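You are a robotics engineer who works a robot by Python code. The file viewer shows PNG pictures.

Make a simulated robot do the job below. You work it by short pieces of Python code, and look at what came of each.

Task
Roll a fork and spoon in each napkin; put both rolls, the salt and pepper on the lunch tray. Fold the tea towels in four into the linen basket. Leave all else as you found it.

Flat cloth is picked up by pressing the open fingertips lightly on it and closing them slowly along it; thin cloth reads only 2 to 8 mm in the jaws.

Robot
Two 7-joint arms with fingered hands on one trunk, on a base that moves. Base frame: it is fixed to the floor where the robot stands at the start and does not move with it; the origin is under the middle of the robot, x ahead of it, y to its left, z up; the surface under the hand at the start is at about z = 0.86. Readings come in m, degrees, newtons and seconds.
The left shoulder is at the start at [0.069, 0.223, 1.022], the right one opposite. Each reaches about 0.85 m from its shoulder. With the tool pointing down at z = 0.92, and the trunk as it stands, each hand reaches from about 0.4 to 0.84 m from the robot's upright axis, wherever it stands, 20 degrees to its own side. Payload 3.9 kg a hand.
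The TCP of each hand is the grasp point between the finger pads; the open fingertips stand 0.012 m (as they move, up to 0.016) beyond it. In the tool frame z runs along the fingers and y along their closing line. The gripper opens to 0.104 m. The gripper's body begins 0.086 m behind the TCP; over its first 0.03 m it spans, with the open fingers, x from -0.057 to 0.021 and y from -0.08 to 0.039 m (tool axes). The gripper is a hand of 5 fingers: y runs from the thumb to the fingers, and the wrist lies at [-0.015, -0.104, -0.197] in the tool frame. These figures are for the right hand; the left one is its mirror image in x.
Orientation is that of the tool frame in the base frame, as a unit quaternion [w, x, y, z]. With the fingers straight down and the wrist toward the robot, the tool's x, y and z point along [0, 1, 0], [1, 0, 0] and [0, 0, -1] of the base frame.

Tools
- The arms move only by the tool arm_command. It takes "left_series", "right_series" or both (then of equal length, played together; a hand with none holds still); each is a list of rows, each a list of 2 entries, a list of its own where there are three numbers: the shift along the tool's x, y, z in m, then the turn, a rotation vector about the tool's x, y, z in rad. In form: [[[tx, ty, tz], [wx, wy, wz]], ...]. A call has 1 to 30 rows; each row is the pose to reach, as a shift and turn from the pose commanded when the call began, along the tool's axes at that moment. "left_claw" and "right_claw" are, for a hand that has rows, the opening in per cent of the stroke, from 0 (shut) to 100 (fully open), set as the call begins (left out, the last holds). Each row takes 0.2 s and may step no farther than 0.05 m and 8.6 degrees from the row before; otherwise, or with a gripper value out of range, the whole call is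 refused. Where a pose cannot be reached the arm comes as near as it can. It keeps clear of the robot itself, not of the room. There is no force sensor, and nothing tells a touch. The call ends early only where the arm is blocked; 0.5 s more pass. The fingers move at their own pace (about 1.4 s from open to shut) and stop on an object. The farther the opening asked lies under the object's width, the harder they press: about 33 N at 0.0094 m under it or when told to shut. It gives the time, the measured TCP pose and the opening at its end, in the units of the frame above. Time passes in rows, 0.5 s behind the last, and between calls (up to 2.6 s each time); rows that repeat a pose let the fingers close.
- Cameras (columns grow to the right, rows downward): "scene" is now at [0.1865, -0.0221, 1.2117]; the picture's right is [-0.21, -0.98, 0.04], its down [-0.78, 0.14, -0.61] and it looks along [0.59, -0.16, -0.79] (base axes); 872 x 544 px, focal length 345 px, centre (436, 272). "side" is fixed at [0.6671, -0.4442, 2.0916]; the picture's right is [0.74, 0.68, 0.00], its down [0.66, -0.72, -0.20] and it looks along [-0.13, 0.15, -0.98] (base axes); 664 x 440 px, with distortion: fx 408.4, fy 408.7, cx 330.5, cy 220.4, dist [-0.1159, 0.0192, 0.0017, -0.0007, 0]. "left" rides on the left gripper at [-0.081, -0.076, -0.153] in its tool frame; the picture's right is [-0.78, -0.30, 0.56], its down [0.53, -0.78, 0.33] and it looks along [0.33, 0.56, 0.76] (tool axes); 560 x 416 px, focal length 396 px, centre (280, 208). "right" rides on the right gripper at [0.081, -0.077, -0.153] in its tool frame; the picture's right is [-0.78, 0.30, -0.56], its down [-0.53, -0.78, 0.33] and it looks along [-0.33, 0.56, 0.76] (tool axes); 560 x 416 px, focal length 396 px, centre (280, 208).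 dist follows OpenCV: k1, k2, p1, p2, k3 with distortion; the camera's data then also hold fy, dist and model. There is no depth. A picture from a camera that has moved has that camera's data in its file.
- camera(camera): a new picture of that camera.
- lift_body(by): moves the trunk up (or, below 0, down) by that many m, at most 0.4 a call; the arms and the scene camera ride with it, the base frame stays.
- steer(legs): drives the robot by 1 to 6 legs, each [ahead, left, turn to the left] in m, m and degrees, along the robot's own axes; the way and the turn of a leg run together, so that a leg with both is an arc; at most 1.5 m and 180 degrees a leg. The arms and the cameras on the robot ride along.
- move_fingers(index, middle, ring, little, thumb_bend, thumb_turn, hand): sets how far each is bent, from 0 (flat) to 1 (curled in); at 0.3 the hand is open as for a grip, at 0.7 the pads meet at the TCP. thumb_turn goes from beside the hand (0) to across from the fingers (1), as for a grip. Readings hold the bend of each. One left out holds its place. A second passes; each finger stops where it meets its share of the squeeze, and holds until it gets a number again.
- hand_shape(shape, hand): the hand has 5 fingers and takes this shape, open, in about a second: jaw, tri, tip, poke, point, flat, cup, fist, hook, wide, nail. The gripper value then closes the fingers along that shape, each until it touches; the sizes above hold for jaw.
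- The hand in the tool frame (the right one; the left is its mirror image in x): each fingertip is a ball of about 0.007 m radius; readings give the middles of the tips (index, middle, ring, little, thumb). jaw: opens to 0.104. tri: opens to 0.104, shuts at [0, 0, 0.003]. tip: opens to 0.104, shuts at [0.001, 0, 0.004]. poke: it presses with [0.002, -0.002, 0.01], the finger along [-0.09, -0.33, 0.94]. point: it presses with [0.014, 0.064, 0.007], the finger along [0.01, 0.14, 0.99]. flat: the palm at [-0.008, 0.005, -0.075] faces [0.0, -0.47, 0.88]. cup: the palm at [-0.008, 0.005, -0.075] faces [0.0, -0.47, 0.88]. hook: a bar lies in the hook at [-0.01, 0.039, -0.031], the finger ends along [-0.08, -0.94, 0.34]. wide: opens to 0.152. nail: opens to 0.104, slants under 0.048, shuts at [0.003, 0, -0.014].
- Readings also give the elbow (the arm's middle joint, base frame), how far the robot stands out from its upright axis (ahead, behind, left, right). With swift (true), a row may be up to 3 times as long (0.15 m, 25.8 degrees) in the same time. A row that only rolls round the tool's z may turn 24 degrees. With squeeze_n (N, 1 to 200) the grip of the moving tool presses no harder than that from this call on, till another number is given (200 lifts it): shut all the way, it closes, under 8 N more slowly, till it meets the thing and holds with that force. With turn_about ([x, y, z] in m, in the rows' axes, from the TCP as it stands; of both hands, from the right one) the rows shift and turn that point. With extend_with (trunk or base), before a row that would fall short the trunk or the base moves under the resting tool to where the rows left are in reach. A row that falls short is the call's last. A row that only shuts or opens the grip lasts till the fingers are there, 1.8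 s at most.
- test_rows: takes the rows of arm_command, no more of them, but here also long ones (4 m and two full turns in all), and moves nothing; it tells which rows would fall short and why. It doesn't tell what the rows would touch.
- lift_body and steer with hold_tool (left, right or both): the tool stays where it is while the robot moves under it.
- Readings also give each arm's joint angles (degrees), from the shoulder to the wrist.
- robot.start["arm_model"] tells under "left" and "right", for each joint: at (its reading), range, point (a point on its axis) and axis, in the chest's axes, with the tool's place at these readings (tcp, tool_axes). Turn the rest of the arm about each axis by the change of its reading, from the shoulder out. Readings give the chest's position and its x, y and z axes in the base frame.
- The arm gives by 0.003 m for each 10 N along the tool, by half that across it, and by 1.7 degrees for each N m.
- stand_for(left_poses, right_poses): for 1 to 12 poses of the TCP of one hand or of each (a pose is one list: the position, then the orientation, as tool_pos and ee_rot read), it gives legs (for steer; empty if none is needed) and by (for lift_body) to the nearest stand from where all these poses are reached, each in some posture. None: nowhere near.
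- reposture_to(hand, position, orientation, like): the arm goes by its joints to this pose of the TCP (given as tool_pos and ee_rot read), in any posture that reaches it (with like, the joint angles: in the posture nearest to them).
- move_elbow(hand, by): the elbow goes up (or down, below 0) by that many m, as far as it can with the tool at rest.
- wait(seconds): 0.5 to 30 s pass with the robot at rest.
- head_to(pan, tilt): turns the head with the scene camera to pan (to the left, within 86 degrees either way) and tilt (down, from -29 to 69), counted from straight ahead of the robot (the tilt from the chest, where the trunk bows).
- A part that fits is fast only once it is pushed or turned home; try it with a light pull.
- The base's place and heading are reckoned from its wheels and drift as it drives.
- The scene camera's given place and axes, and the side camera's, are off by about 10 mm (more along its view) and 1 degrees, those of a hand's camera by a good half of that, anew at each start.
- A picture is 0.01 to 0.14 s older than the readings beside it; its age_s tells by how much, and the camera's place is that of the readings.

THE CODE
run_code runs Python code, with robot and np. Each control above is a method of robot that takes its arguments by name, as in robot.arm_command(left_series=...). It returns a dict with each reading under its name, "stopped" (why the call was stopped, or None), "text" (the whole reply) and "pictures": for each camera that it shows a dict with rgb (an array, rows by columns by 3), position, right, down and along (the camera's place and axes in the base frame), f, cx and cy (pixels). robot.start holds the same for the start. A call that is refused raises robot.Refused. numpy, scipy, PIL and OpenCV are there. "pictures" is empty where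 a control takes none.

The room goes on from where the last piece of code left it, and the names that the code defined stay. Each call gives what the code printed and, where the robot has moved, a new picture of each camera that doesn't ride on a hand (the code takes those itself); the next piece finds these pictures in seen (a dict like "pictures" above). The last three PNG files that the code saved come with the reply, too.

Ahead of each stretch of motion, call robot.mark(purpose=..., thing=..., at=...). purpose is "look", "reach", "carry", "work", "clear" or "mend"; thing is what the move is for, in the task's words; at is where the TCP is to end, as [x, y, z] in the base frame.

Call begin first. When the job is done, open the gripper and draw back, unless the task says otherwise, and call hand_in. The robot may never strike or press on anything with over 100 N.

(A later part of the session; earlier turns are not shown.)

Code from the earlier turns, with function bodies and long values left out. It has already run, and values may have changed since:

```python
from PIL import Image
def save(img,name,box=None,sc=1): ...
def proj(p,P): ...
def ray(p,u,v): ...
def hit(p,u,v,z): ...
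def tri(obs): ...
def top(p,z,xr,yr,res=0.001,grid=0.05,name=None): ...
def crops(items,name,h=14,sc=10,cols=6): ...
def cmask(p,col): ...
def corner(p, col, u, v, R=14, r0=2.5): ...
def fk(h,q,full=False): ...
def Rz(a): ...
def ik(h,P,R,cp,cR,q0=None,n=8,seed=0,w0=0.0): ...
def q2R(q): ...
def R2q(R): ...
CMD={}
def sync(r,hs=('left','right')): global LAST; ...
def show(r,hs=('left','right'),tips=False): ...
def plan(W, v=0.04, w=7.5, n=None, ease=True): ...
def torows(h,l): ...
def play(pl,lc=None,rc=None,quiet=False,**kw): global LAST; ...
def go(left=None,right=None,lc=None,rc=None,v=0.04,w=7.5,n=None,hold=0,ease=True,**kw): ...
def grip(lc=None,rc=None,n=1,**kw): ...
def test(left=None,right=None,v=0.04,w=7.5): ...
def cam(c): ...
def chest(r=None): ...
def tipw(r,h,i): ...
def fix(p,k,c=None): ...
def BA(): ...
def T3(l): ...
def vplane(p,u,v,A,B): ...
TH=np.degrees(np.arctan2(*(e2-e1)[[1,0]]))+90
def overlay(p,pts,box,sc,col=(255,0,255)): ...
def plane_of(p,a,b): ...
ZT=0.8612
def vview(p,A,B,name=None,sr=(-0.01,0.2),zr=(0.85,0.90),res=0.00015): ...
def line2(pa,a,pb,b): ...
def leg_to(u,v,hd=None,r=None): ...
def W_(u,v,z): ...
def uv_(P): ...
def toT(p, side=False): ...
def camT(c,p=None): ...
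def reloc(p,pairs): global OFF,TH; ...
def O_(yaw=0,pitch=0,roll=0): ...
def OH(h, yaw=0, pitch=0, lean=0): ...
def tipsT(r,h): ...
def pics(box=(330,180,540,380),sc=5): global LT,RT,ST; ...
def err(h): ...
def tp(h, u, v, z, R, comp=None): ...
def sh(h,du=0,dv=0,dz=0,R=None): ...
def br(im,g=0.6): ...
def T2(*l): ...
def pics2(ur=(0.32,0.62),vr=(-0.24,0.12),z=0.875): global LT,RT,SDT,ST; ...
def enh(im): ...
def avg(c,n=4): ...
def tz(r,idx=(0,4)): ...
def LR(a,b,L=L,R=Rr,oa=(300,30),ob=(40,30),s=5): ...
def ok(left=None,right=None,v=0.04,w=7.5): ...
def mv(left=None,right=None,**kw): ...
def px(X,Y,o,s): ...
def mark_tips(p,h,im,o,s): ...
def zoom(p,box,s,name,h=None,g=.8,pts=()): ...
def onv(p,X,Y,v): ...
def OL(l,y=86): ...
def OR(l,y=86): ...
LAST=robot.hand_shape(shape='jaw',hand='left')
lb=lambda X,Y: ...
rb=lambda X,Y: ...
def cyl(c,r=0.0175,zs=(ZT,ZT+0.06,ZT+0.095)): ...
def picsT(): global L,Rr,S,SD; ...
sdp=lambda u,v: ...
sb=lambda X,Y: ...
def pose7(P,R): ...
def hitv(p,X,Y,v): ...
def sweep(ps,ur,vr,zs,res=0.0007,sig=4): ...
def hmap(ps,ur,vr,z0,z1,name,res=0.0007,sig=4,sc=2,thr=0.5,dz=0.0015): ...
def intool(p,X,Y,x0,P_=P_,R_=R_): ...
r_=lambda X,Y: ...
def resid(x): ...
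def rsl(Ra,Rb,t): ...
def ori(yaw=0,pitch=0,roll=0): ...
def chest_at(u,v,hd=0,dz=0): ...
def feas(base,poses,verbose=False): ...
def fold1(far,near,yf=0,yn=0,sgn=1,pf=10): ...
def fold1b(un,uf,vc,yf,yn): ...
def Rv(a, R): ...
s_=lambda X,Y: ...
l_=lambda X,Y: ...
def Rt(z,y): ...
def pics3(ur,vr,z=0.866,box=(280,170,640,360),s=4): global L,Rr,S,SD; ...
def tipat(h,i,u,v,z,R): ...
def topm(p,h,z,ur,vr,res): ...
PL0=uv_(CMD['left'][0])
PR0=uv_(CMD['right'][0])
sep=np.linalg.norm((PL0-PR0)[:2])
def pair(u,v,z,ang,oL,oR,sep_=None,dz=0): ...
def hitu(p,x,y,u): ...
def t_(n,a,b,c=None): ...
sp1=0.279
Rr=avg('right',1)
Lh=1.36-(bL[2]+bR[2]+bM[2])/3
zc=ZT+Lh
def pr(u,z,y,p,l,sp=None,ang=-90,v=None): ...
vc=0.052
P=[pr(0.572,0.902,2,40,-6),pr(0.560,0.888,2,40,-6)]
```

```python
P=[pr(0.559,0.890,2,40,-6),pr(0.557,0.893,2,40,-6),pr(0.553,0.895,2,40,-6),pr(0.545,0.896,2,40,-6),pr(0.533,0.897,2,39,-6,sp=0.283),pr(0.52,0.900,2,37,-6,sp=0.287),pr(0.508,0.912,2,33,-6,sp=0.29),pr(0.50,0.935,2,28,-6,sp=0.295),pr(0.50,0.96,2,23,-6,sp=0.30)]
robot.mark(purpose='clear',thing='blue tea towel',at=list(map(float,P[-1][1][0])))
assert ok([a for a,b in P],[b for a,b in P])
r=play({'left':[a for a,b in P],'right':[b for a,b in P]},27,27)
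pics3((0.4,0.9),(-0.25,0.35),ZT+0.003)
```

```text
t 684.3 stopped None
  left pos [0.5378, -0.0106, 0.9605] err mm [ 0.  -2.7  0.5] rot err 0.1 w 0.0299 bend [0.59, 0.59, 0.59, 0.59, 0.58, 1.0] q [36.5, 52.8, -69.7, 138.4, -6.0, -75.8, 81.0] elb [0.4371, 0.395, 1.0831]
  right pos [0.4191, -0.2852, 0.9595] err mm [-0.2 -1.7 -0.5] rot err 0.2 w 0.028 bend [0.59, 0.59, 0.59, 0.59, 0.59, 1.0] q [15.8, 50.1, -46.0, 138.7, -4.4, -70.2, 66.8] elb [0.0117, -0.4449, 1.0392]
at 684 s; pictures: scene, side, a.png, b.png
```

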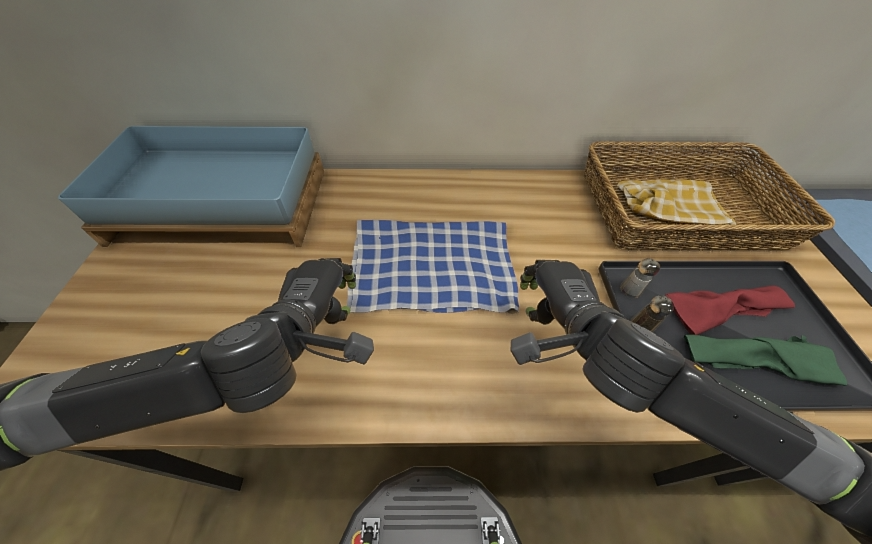

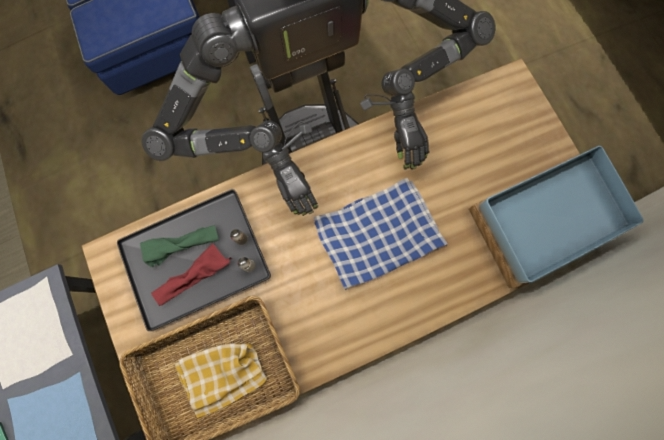

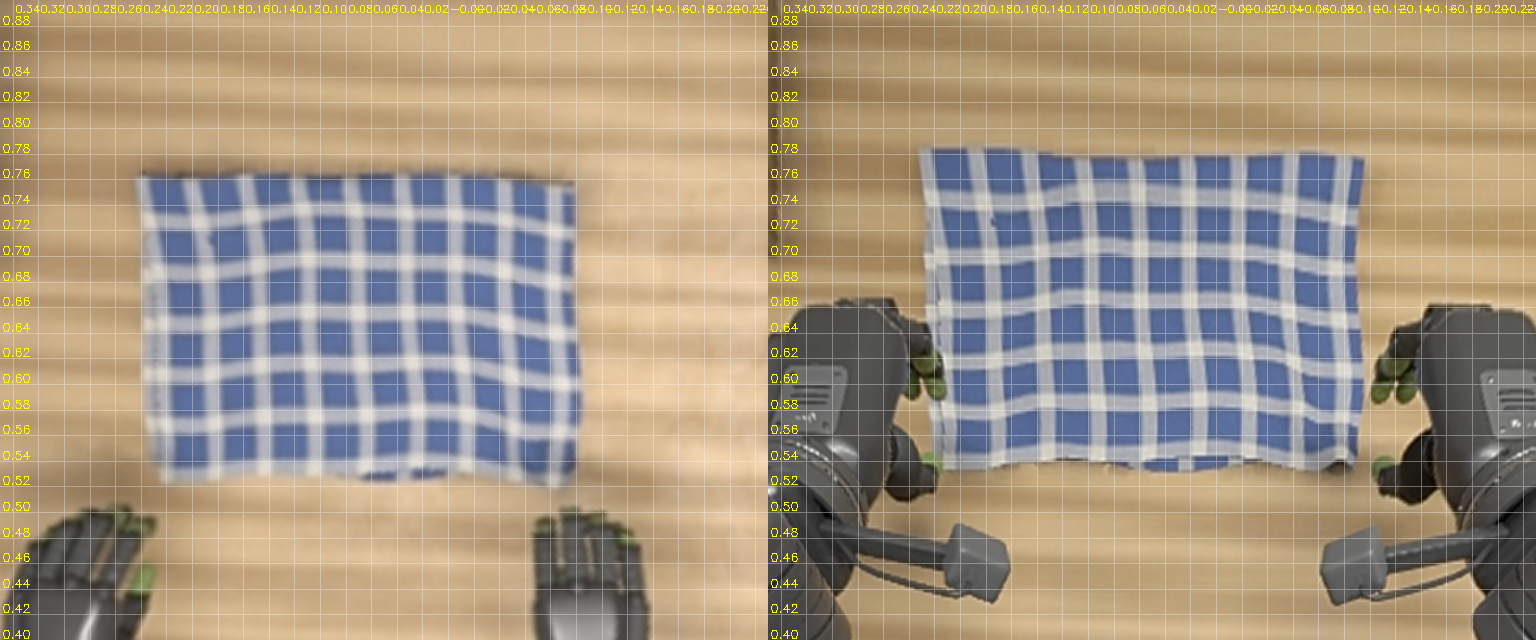

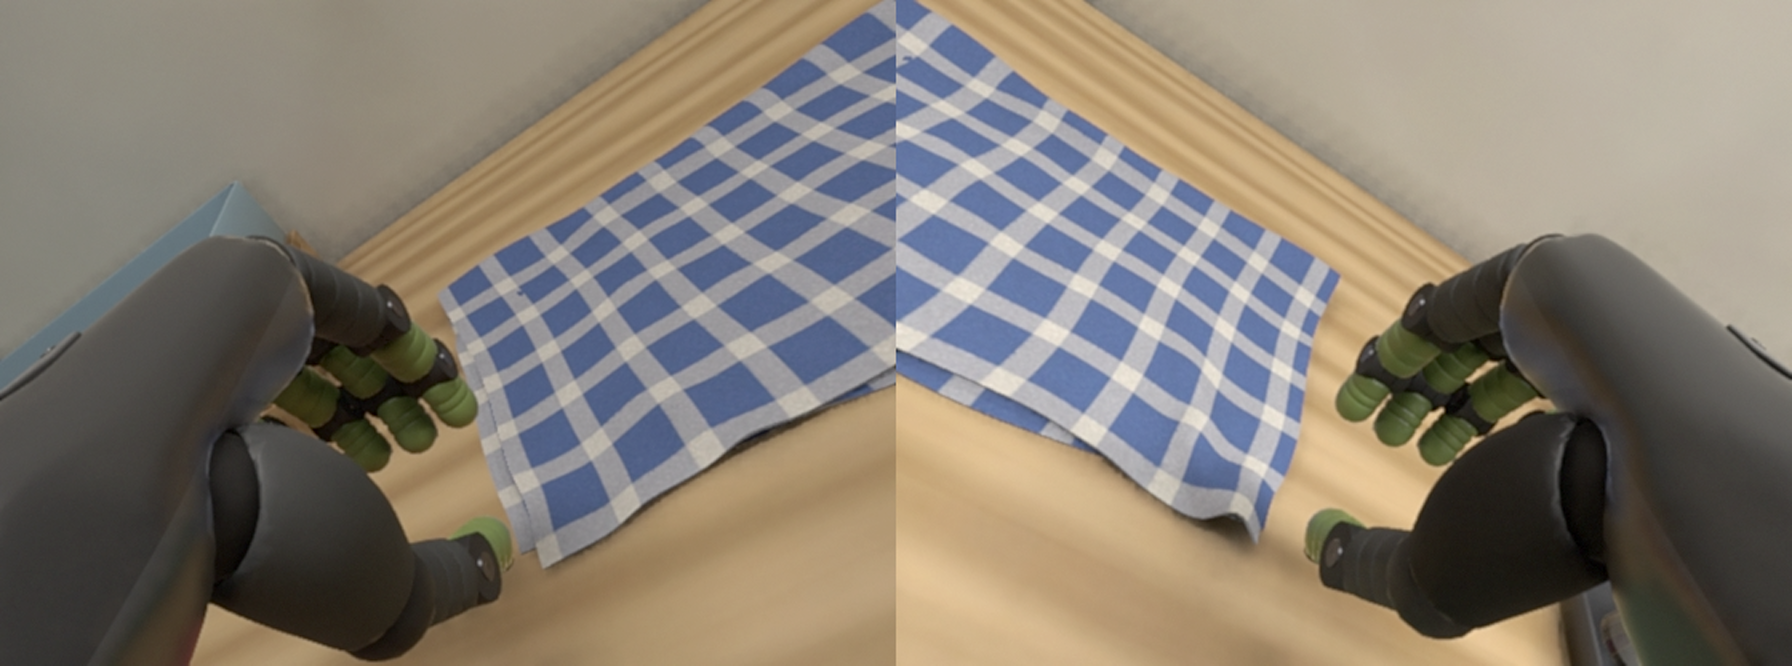

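```python
import linecache
print(PL0,PR0)
S=avg('scene',3);SD=avg('side',3);L=avg('left',2)
cL=hit(L,546/1.6,568/1.6,0.866);print('top near-left',cL.round(4),'lower near-left',hit(L,523/1.6,552/1.6,0.864).round(4),'far-left',hit(L,440/1.6,292/1.6,0.87).round(4))
robot.mark(purpose='reach',thing='left end of the folded blue tea towel',at=W_(0.735,0.20,0.872).tolist())
r=robot.steer(legs=[leg_to(0.175,0.205)]);sync(r);print(r['time'],r['stopped'],uv_([*r['robot x, y, heading'][:2],0]),r['robot x, y, heading'][2]-TH,uv_(r['left_tool_pos']),uv_(r['right_tool_pos']))
pics3((0.45,0.85),(-0.15,0.35),ZT+0.005)
RRp=OH('right',82,-2,0);RLq=OH('left',-70,-1,-3)
PLh=[(W_(0.555,0.27,0.95),OH('left',-35,10,-5)),(W_(0.558,0.19,0.905),RLq)]
PRh=[(W_(0.68,0.10,0.965),OH('right',45,8,-2)),(W_(0.735,0.198,0.905),RRp)]
print(ok(PLh,PRh))
```

```text
[0.53874529 0.16676165 0.87197407] [0.71365537 0.15025943 0.87375375]
top near-left [0.5304 0.2144 0.866 ] lower near-left [0.5444 0.223  0.864 ] far-left [0.7796 0.2289 0.87  ]
686.2 None [0.17889394 0.20895398 0.        ] -0.03600571012580289 [0.57331411 0.34554281 0.96      ] [0.57235758 0.04470536 0.9601    ]
True
at 686 s; pictures: scene, side, a.png, b.png
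```

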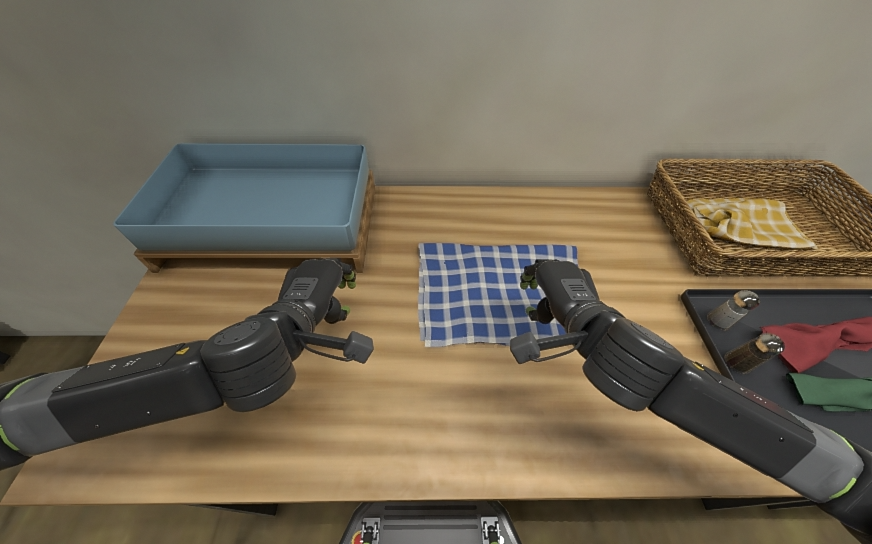

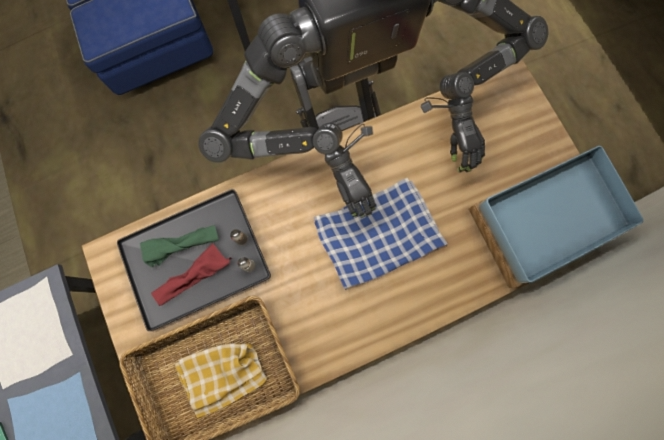

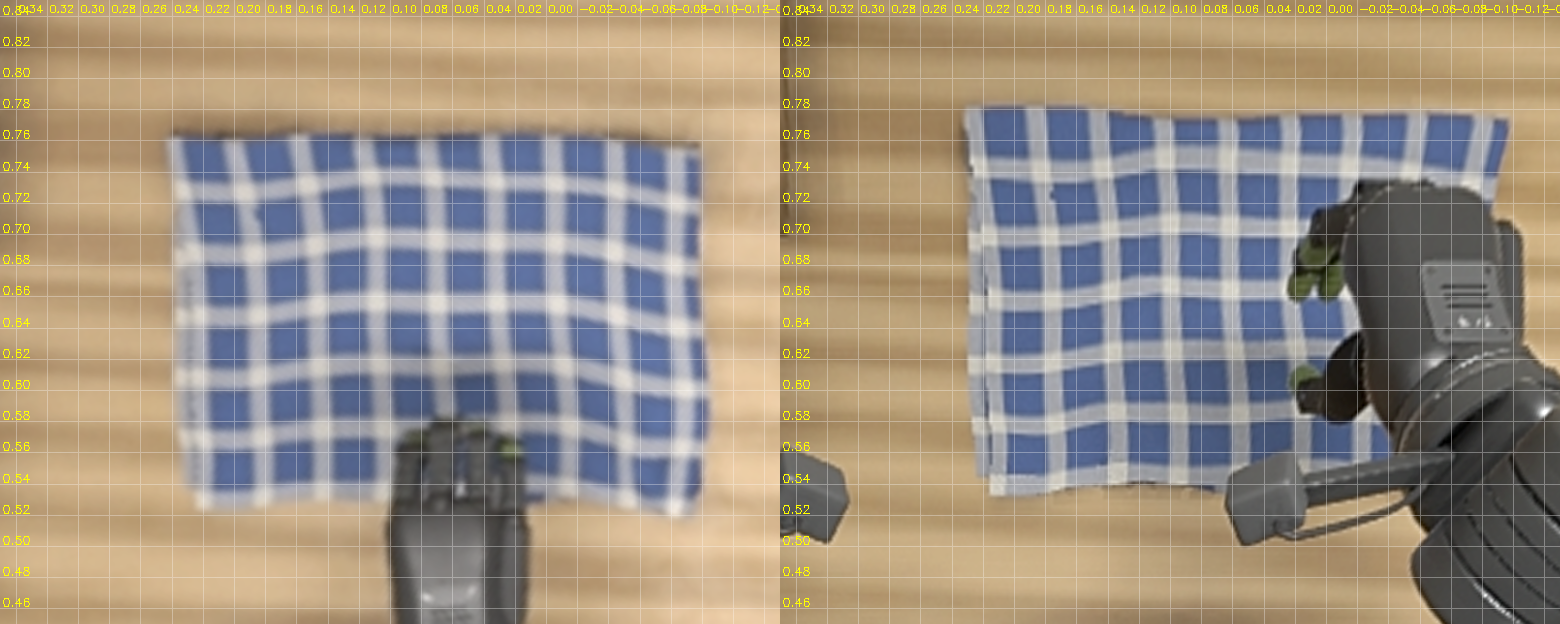

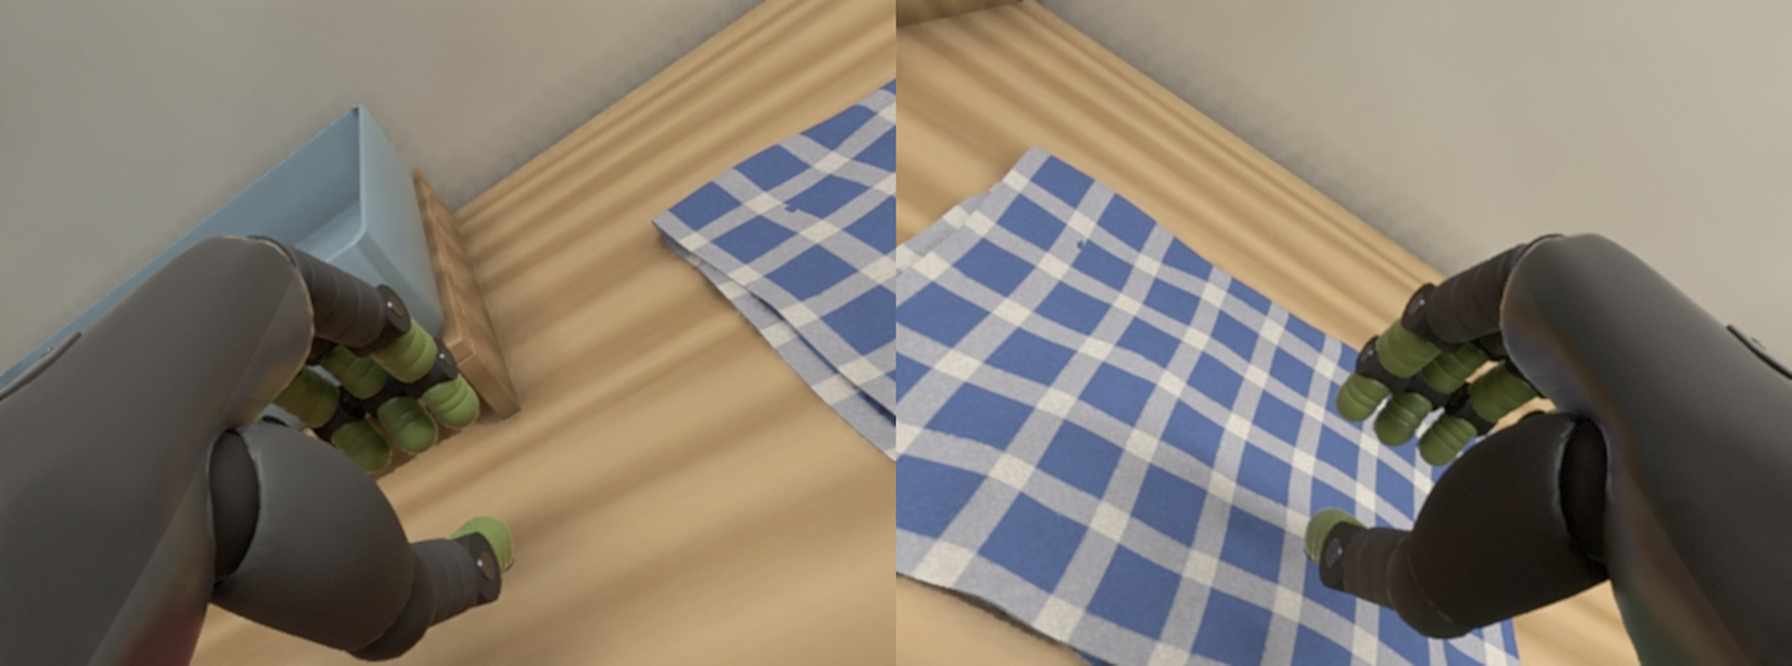

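```python
camL=lambda p:uv_(p[0]+p[1]@np.array([-0.081,-0.076,-0.153]));camR=lambda p:uv_(p[0]+p[1]@np.array([0.081,-0.077,-0.153]))
print('yellow',camL((W_(*PL0),RLq)).round(3),camR((W_(*PR0),RRp)).round(3))
tiL=np.array([-0.0062,0.029,0.005]);tiR=np.array([0.0064,0.029,0.0043])
gL=(W_(0.574,0.2135,0.884)-RLq@tiL,RLq);gR=(W_(0.733,0.222,0.890)-RRp@tiR,RRp)
print(uv_(gL[0]),uv_(gR[0]),camL(gL).round(3),camR(gR).round(3))
PLh=[(W_(0.555,0.26,0.945),OH('left',-35,10,-5)),(gL[0]+[0,0,0.018],RLq),gL]
PRh=[(W_(0.68,0.10,0.96),OH('right',45,8,-2)),(gR[0]+[0,0,0.018],RRp),gR]
pl=plan({'left':PLh,'right':PRh},0.035,7.5)
print(min(np.linalg.norm(camL(a)-camR(b)) for a,b in zip(pl['left'],pl['right'])),[round(float(np.linalg.norm(camL(a)-camR(b))),3) for a,b in zip(pl['left'],pl['right'])],ok(PLh,PRh))
```

```text
yellow [0.582 0.073 1.03 ] [0.623 0.091 1.029]
[0.55804679 0.18853675 0.88917407] [0.73532504 0.19255762 0.89530947] [0.601 0.095 1.048] [0.645 0.133 1.051]
0.05263911320041423 [0.17, 0.149, 0.13, 0.112, 0.097, 0.085, 0.076, 0.061, 0.053, 0.057, 0.064, 0.058, 0.058] True
at 686 s; pictures: scene, side
```

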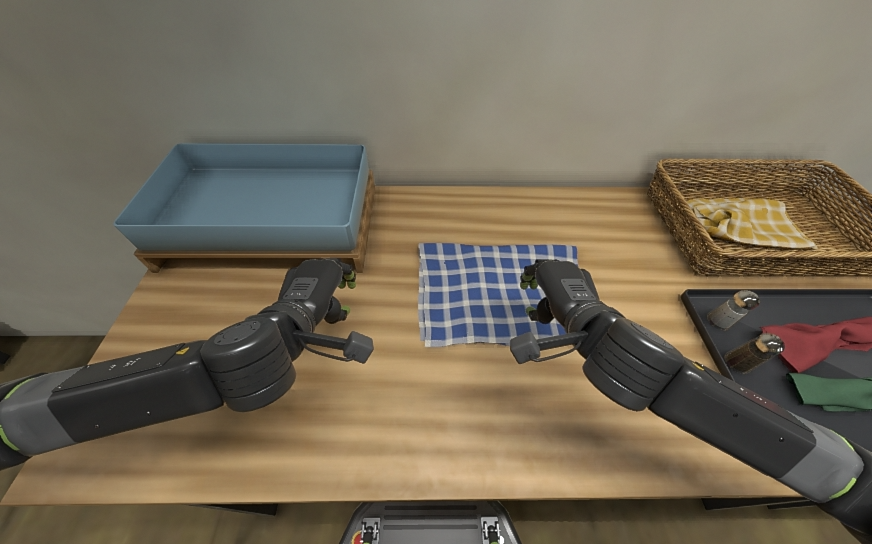

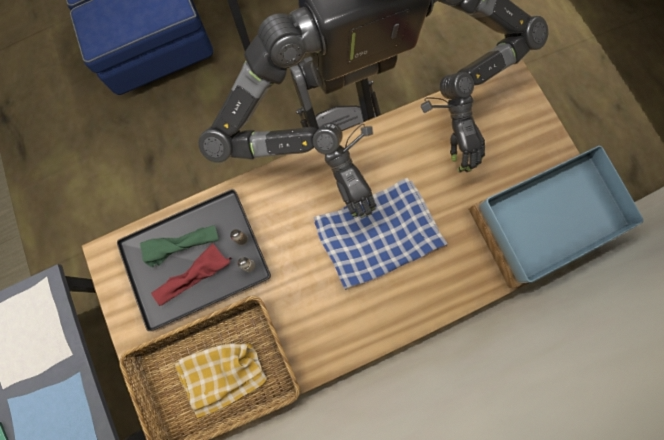

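```python
PLh=[(W_(0.545,0.26,0.94),OH('left',-38,8,-5)),(gL[0]+Rz(TH)@[-0.008,0,0.018],RLq),gL]
PRh=[(W_(0.70,0.11,0.96),OH('right',50,7,-2)),(gR[0]+Rz(TH)@[0.004,0,0.02],RRp),gR]
pl=plan({'left':PLh,'right':PRh},0.035,7.5)
print([round(float(np.linalg.norm(camL(a)-camR(b))),3) for a,b in zip(pl['left'],pl['right'])])
robot.mark(purpose='reach',thing='left end of the folded blue tea towel',at=gR[0].tolist())
r=mv(PLh,PRh,lc=42,rc=42,v=[0.035,0.03,0.012],w=7)
def chk(zL=0.866,zR=0.87):
    global L,Rr
    for h in ('left','right'):
        print(h,uv_(CMD[h][0]).round(4),(Rz(-TH)@err(h)).round(4),[uv_(tipw(LAST,h,i)).round(4).tolist() for i in (0,1,2,4)],LAST[h+'_width'])
    L=avg('left',2);Rr=avg('right',2)
    save(br(np.hstack([L['rgb'],Rr['rgb']]),.75),'b.png',sc=1.6)
    a=topm(L,'left',zL,(0.49,0.65),(0.11,0.27),0.00022);b=topm(Rr,'right',zR,(0.65,0.81),(0.11,0.27),0.00022)
    Image.fromarray(br(np.hstack([a[:720,:720],b[:720,:720]]),.8)).save('a.png')
chk()
```

```text
[0.172, 0.153, 0.137, 0.123, 0.112, 0.103, 0.097, 0.089, 0.077, 0.072, 0.073, 0.067, 0.058]
t 691.4 stopped None
  left pos [0.5841, -0.0444, 0.889] err mm [-1.7 -1.2 -0.2] rot err 0.2 w 0.0445 bend [0.53, 0.53, 0.53, 0.54, 0.52, 1.0] q [71.5, -1.5, -99.5, 89.3, 58.2, -115.1, 162.9] elb [0.6151, 0.1753, 1.1406]
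  right pos [0.7511, -0.1093, 0.895] err mm [ 0.9  0.2 -0.3] rot err 0.3 w 0.0423 bend [0.53, 0.53, 0.53, 0.53, 0.55, 1.0] q [64.3, 12.9, -66.5, 54.8, 86.5, -64.8, -51.6] elb [0.4144, -0.253, 1.1161]
left [0.558  0.1885 0.8892] [-0.0011 -0.0017 -0.0002] [[0.5724, 0.212, 0.8843], [0.557, 0.2178, 0.8846], [0.5413, 0.2241, 0.8871], [0.5471, 0.1579, 0.8861]] 0.0445
right [0.7353 0.1926 0.8953] [ 0.0007  0.0006 -0.0003] [[0.7346, 0.2228, 0.8899], [0.7511, 0.2195, 0.8893], [0.7672, 0.2177, 0.8929], [0.7319, 0.1632, 0.8931]] 0.0423
at 691 s; pictures: scene, side, b.png, a.png
```

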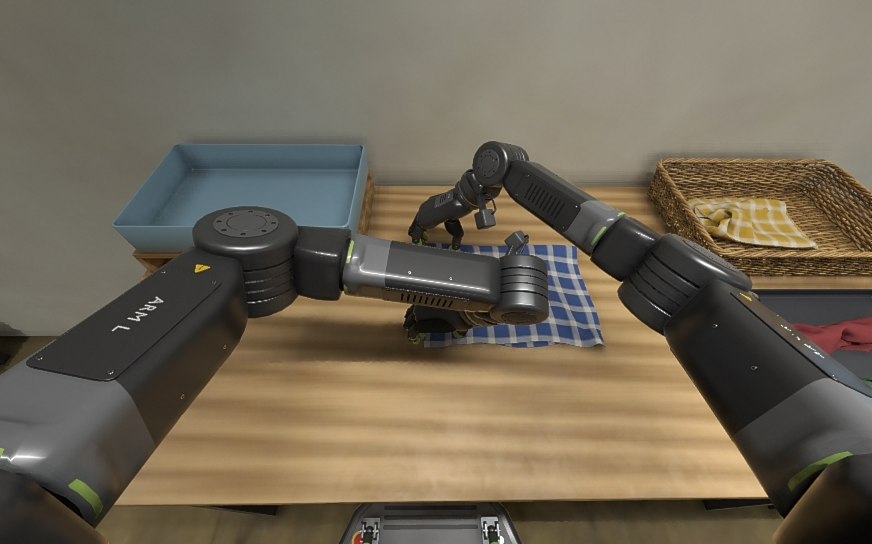

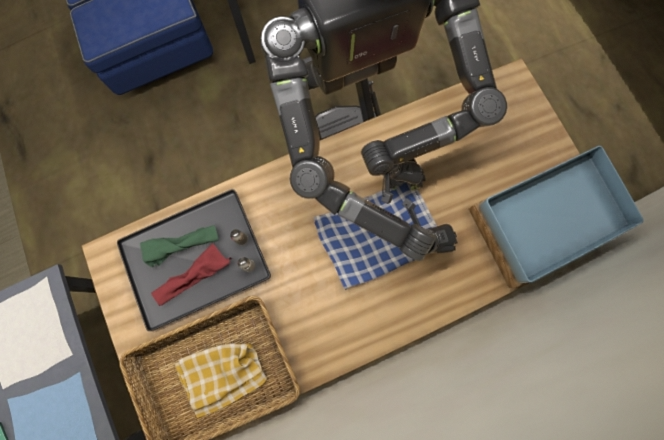

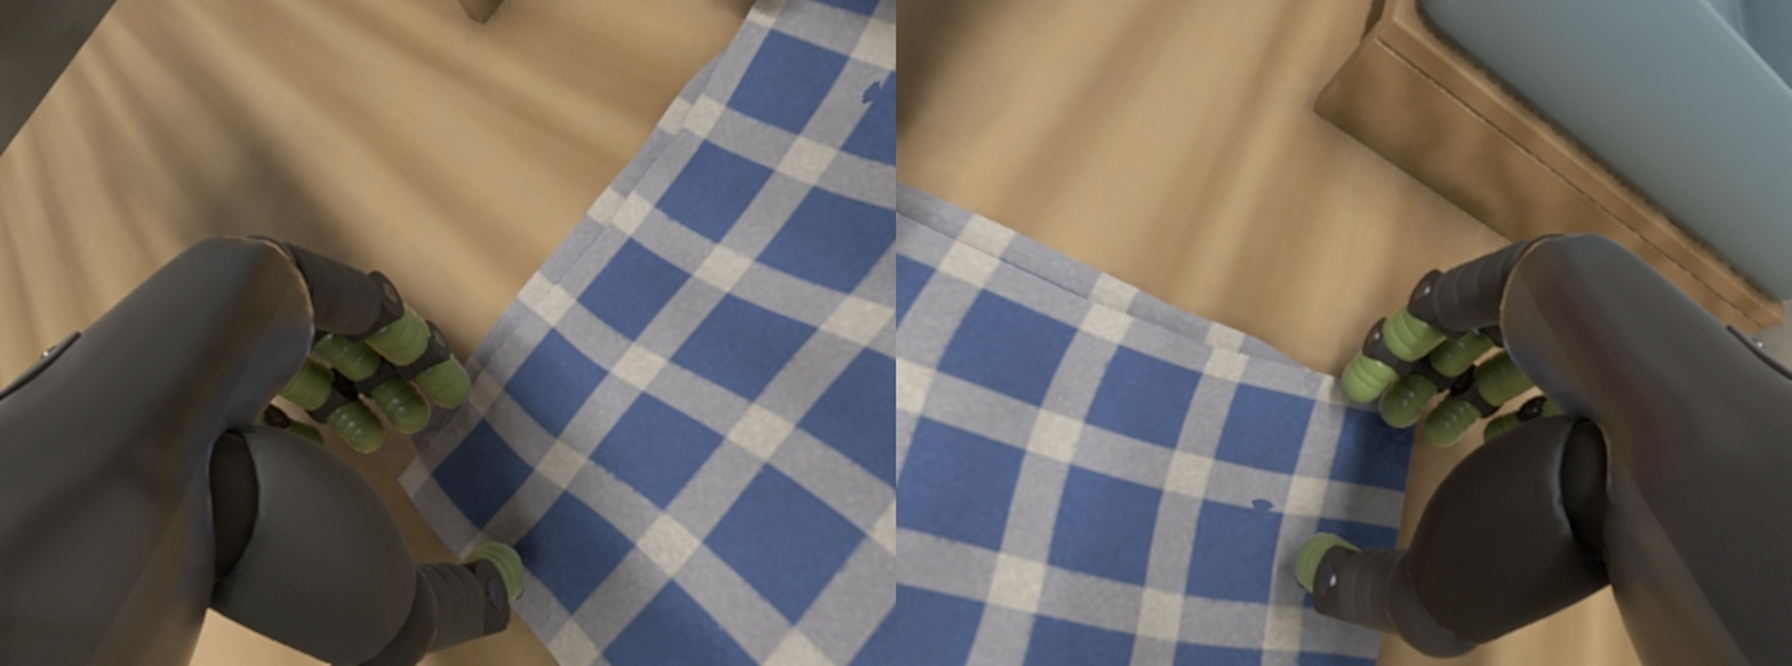

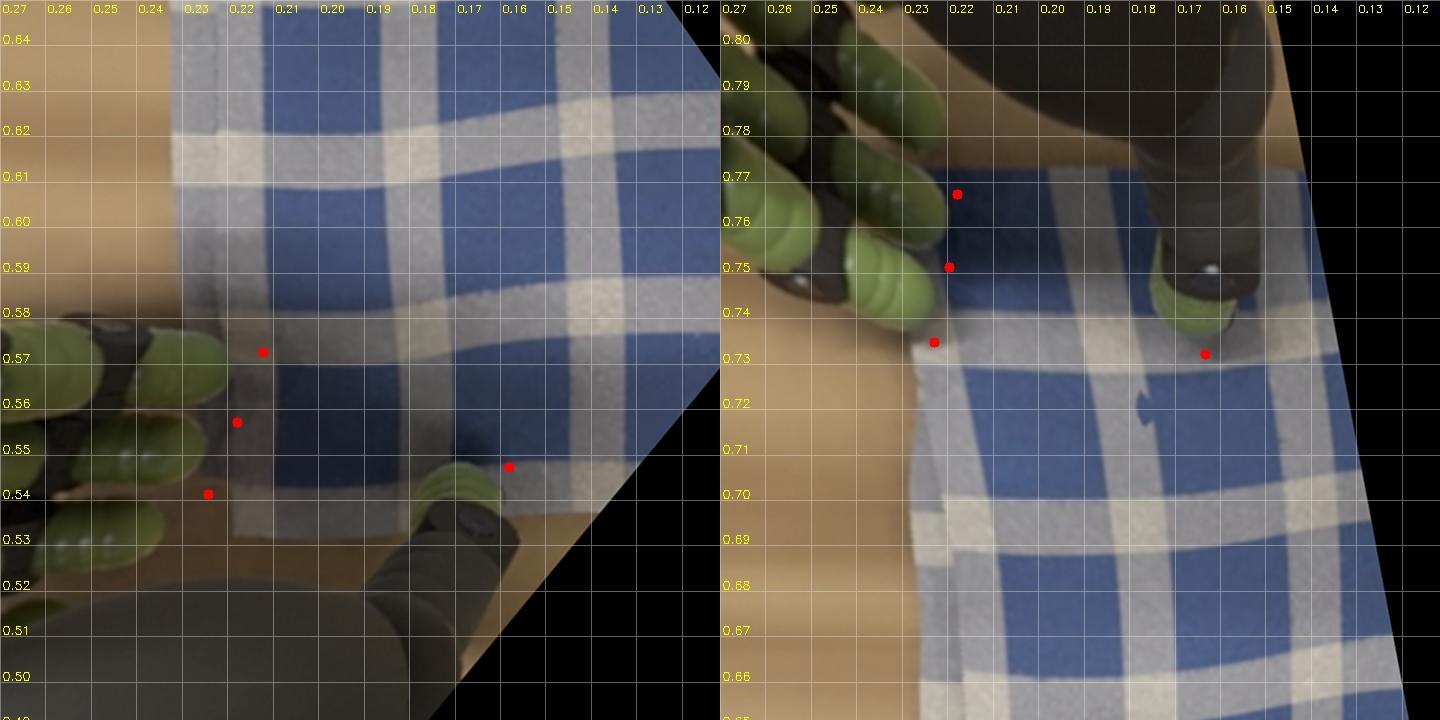

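```python
RRq=OH('right',82,-1,0)
dL=sh('left',0.010,0.0055,-0.0188);dR=sh('right',0.004,-0.002,-0.0248,RRq)
mL=sh('left',0.010,0.0055,-0.008);mR=sh('right',0.004,-0.002,-0.010,RRq)
print(np.linalg.norm(camL(dL)-camR(dR)))
r=mv([mL,dL],[mR,dR],v=0.007,quiet=True)
chk(0.865,0.866)
```

```text
0.04676638162672811
left [0.568  0.194  0.8704] [-0.0008 -0.0015  0.004 ] [[0.5827, 0.2178, 0.87], [0.5677, 0.2227, 0.8692], [0.5516, 0.2299, 0.8726], [0.5574, 0.1636, 0.8713]] 0.0443
right [0.7393 0.1906 0.8705] [-0.0004  0.0015  0.003 ] [[0.737, 0.2204, 0.8694], [0.7536, 0.2182, 0.8688], [0.77, 0.2167, 0.8719], [0.7349, 0.1622, 0.8709]] 0.042
at 693 s; pictures: scene, side, b.png, a.png
```

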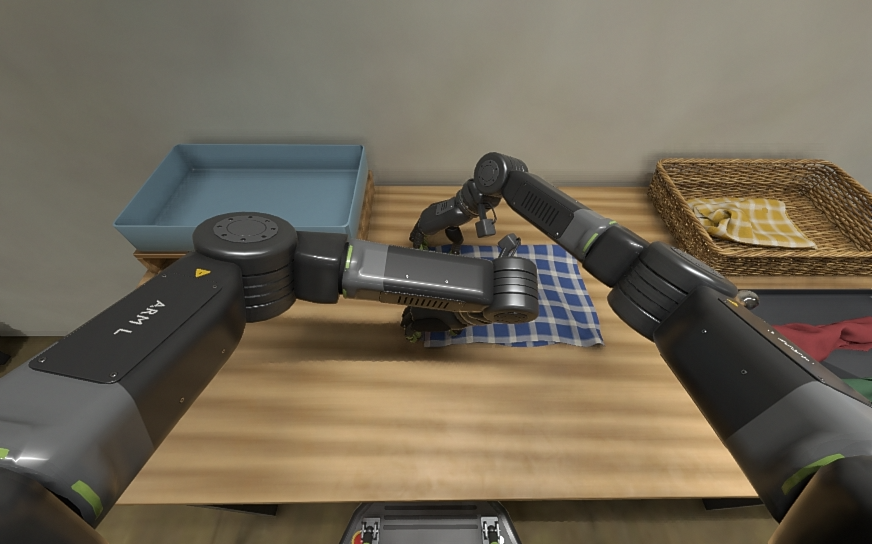

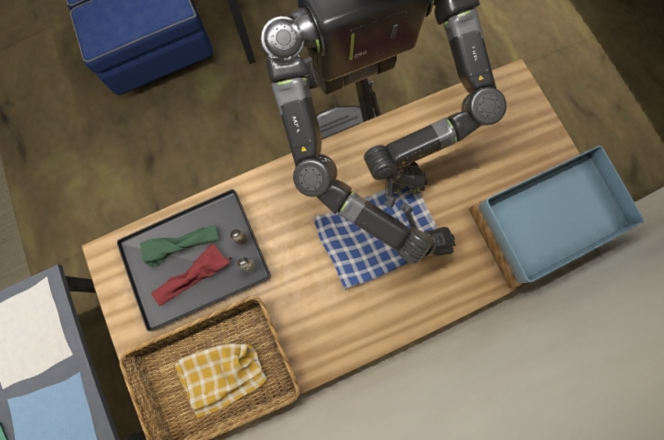

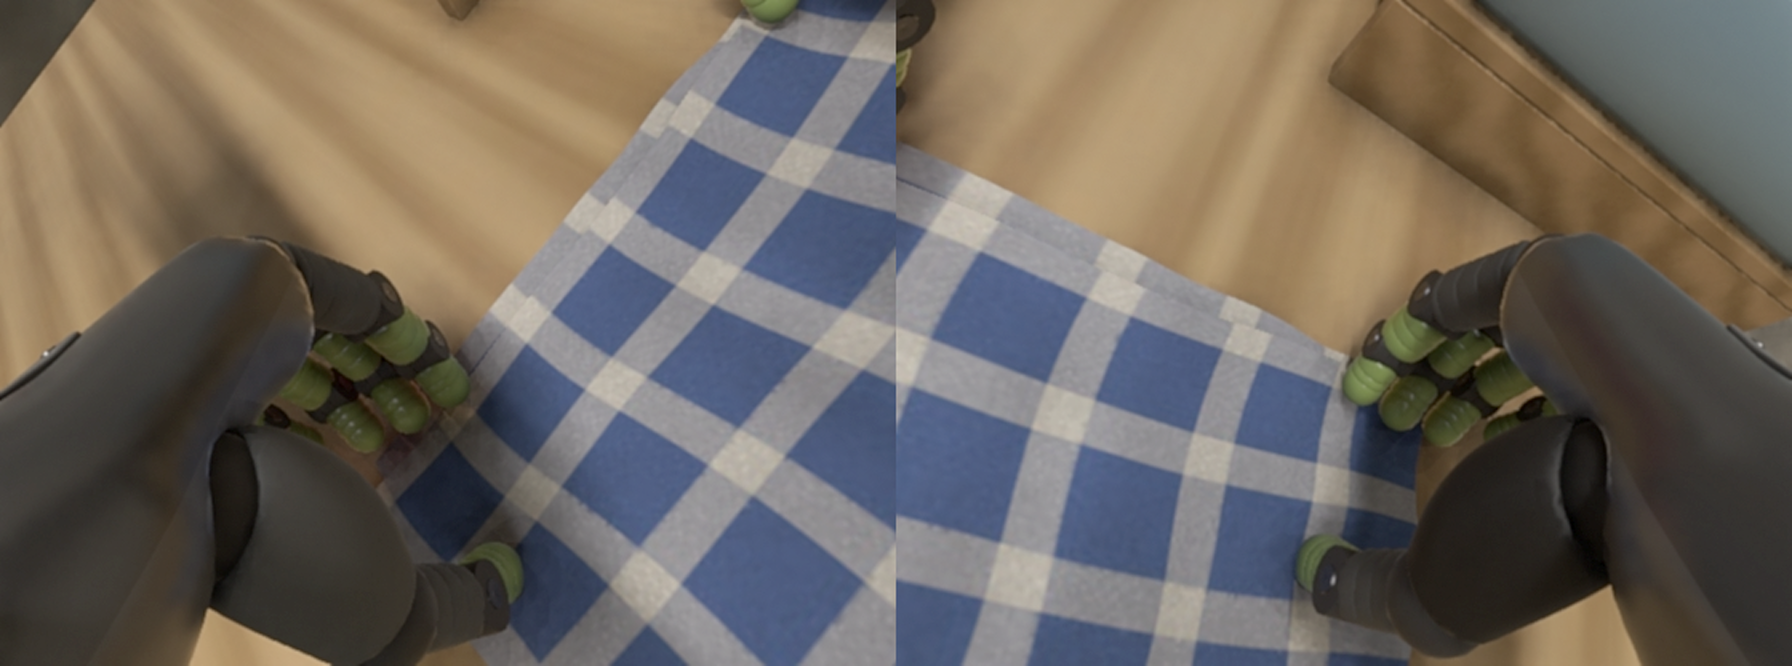

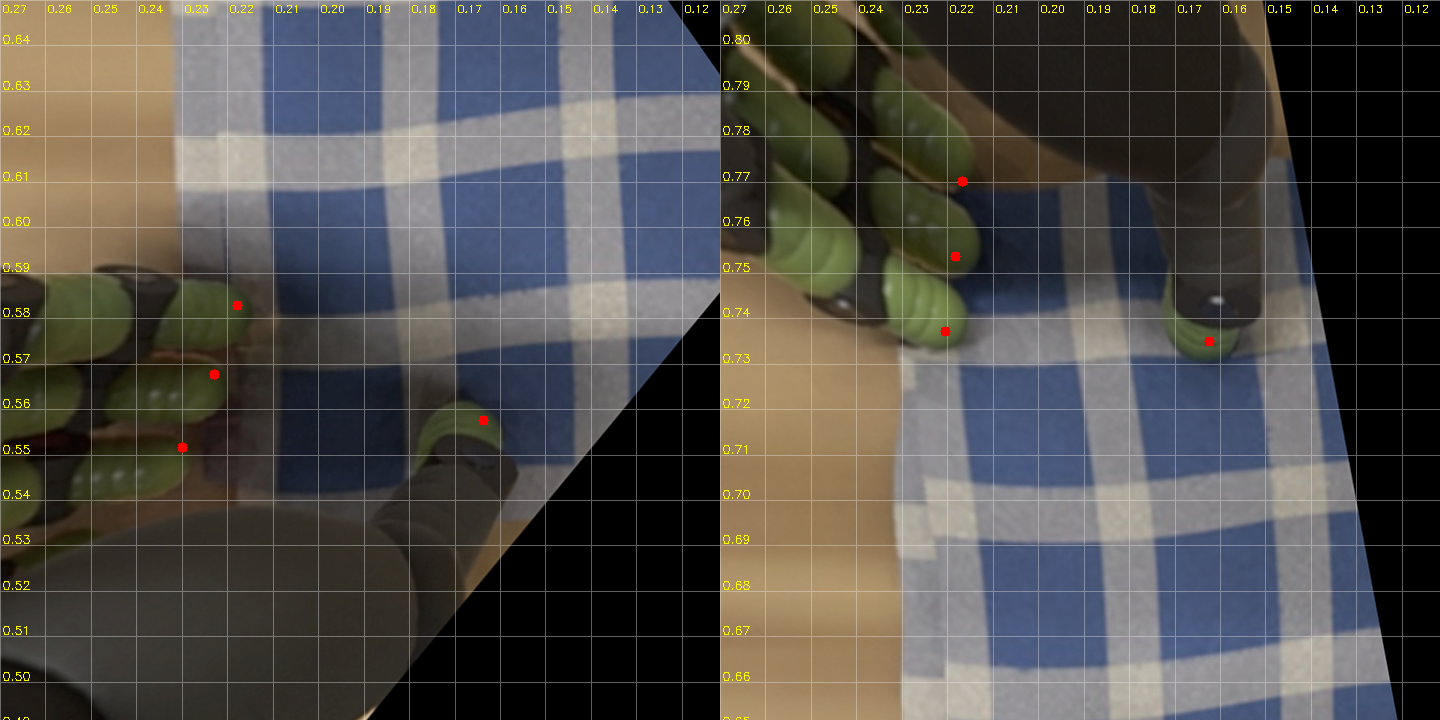

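```python
prof=((.005,0),(.011,0),(.017,0),(.021,.001),(.021,.003))
def clo(h):
    P_,R_=CMD[h];yy=R_[:,1].copy();yy[2]=0;yy/=np.linalg.norm(yy)
    return [(P_-yy*a_+[0,0,b_],R_) for a_,b_ in prof]
cl,cr=clo('left'),clo('right')
print([round(float(np.linalg.norm(camL(a)-camR(b))),3) for a,b in zip(cl,cr)])
if ok(cl[2:],cr[2:]):
    r=play({'left':cl,'right':cr},0,0,squeeze_n=20)
    chk(0.865,0.866)
    a=zoom(L,(150,150,430,416),3,None,g=.7);b=zoom(Rr,(130,150,410,416),3,None,g=.7);Image.fromarray(np.hstack([a,b])).save('c.png')
```

```text
[0.047, 0.048, 0.049, 0.05, 0.05]
t 694.5 stopped None
  left pos [0.5829, -0.0565, 0.8744] err mm [0.2 0.9 1. ] rot err 0.2 w 0.0119 bend [0.6, 0.66, 0.69, 0.7, 0.67, 1.0] q [68.0, -3.6, -98.0, 84.9, 53.8, -115.5, 160.4] elb [0.6022, 0.1648, 1.1201]
  right pos [0.7421, -0.1293, 0.8745] err mm [-0.1  1.6  1. ] rot err 0.6 w 0.0135 bend [0.63, 0.64, 0.7, 0.66, 0.66, 1.0] q [61.9, 14.5, -64.8, 53.4, 87.7, -64.2, -56.3] elb [0.402, -0.2633, 1.1055]
left [0.5609 0.1743 0.8734] [-0.0002  0.0009  0.001 ] [[0.5742, 0.193, 0.8707], [0.5541, 0.1895, 0.8681], [0.5385, 0.1929, 0.873], [0.557, 0.1615, 0.8713]] 0.0119
right [0.7364 0.1698 0.8735] [-0.0007  0.0014  0.001 ] [[0.7312, 0.1867, 0.871], [0.7491, 0.1849, 0.87], [0.763, 0.1735, 0.8734], [0.7328, 0.157, 0.8713]] 0.0135
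at 695 s; pictures: scene, side, b.png, a.png, c.png
```

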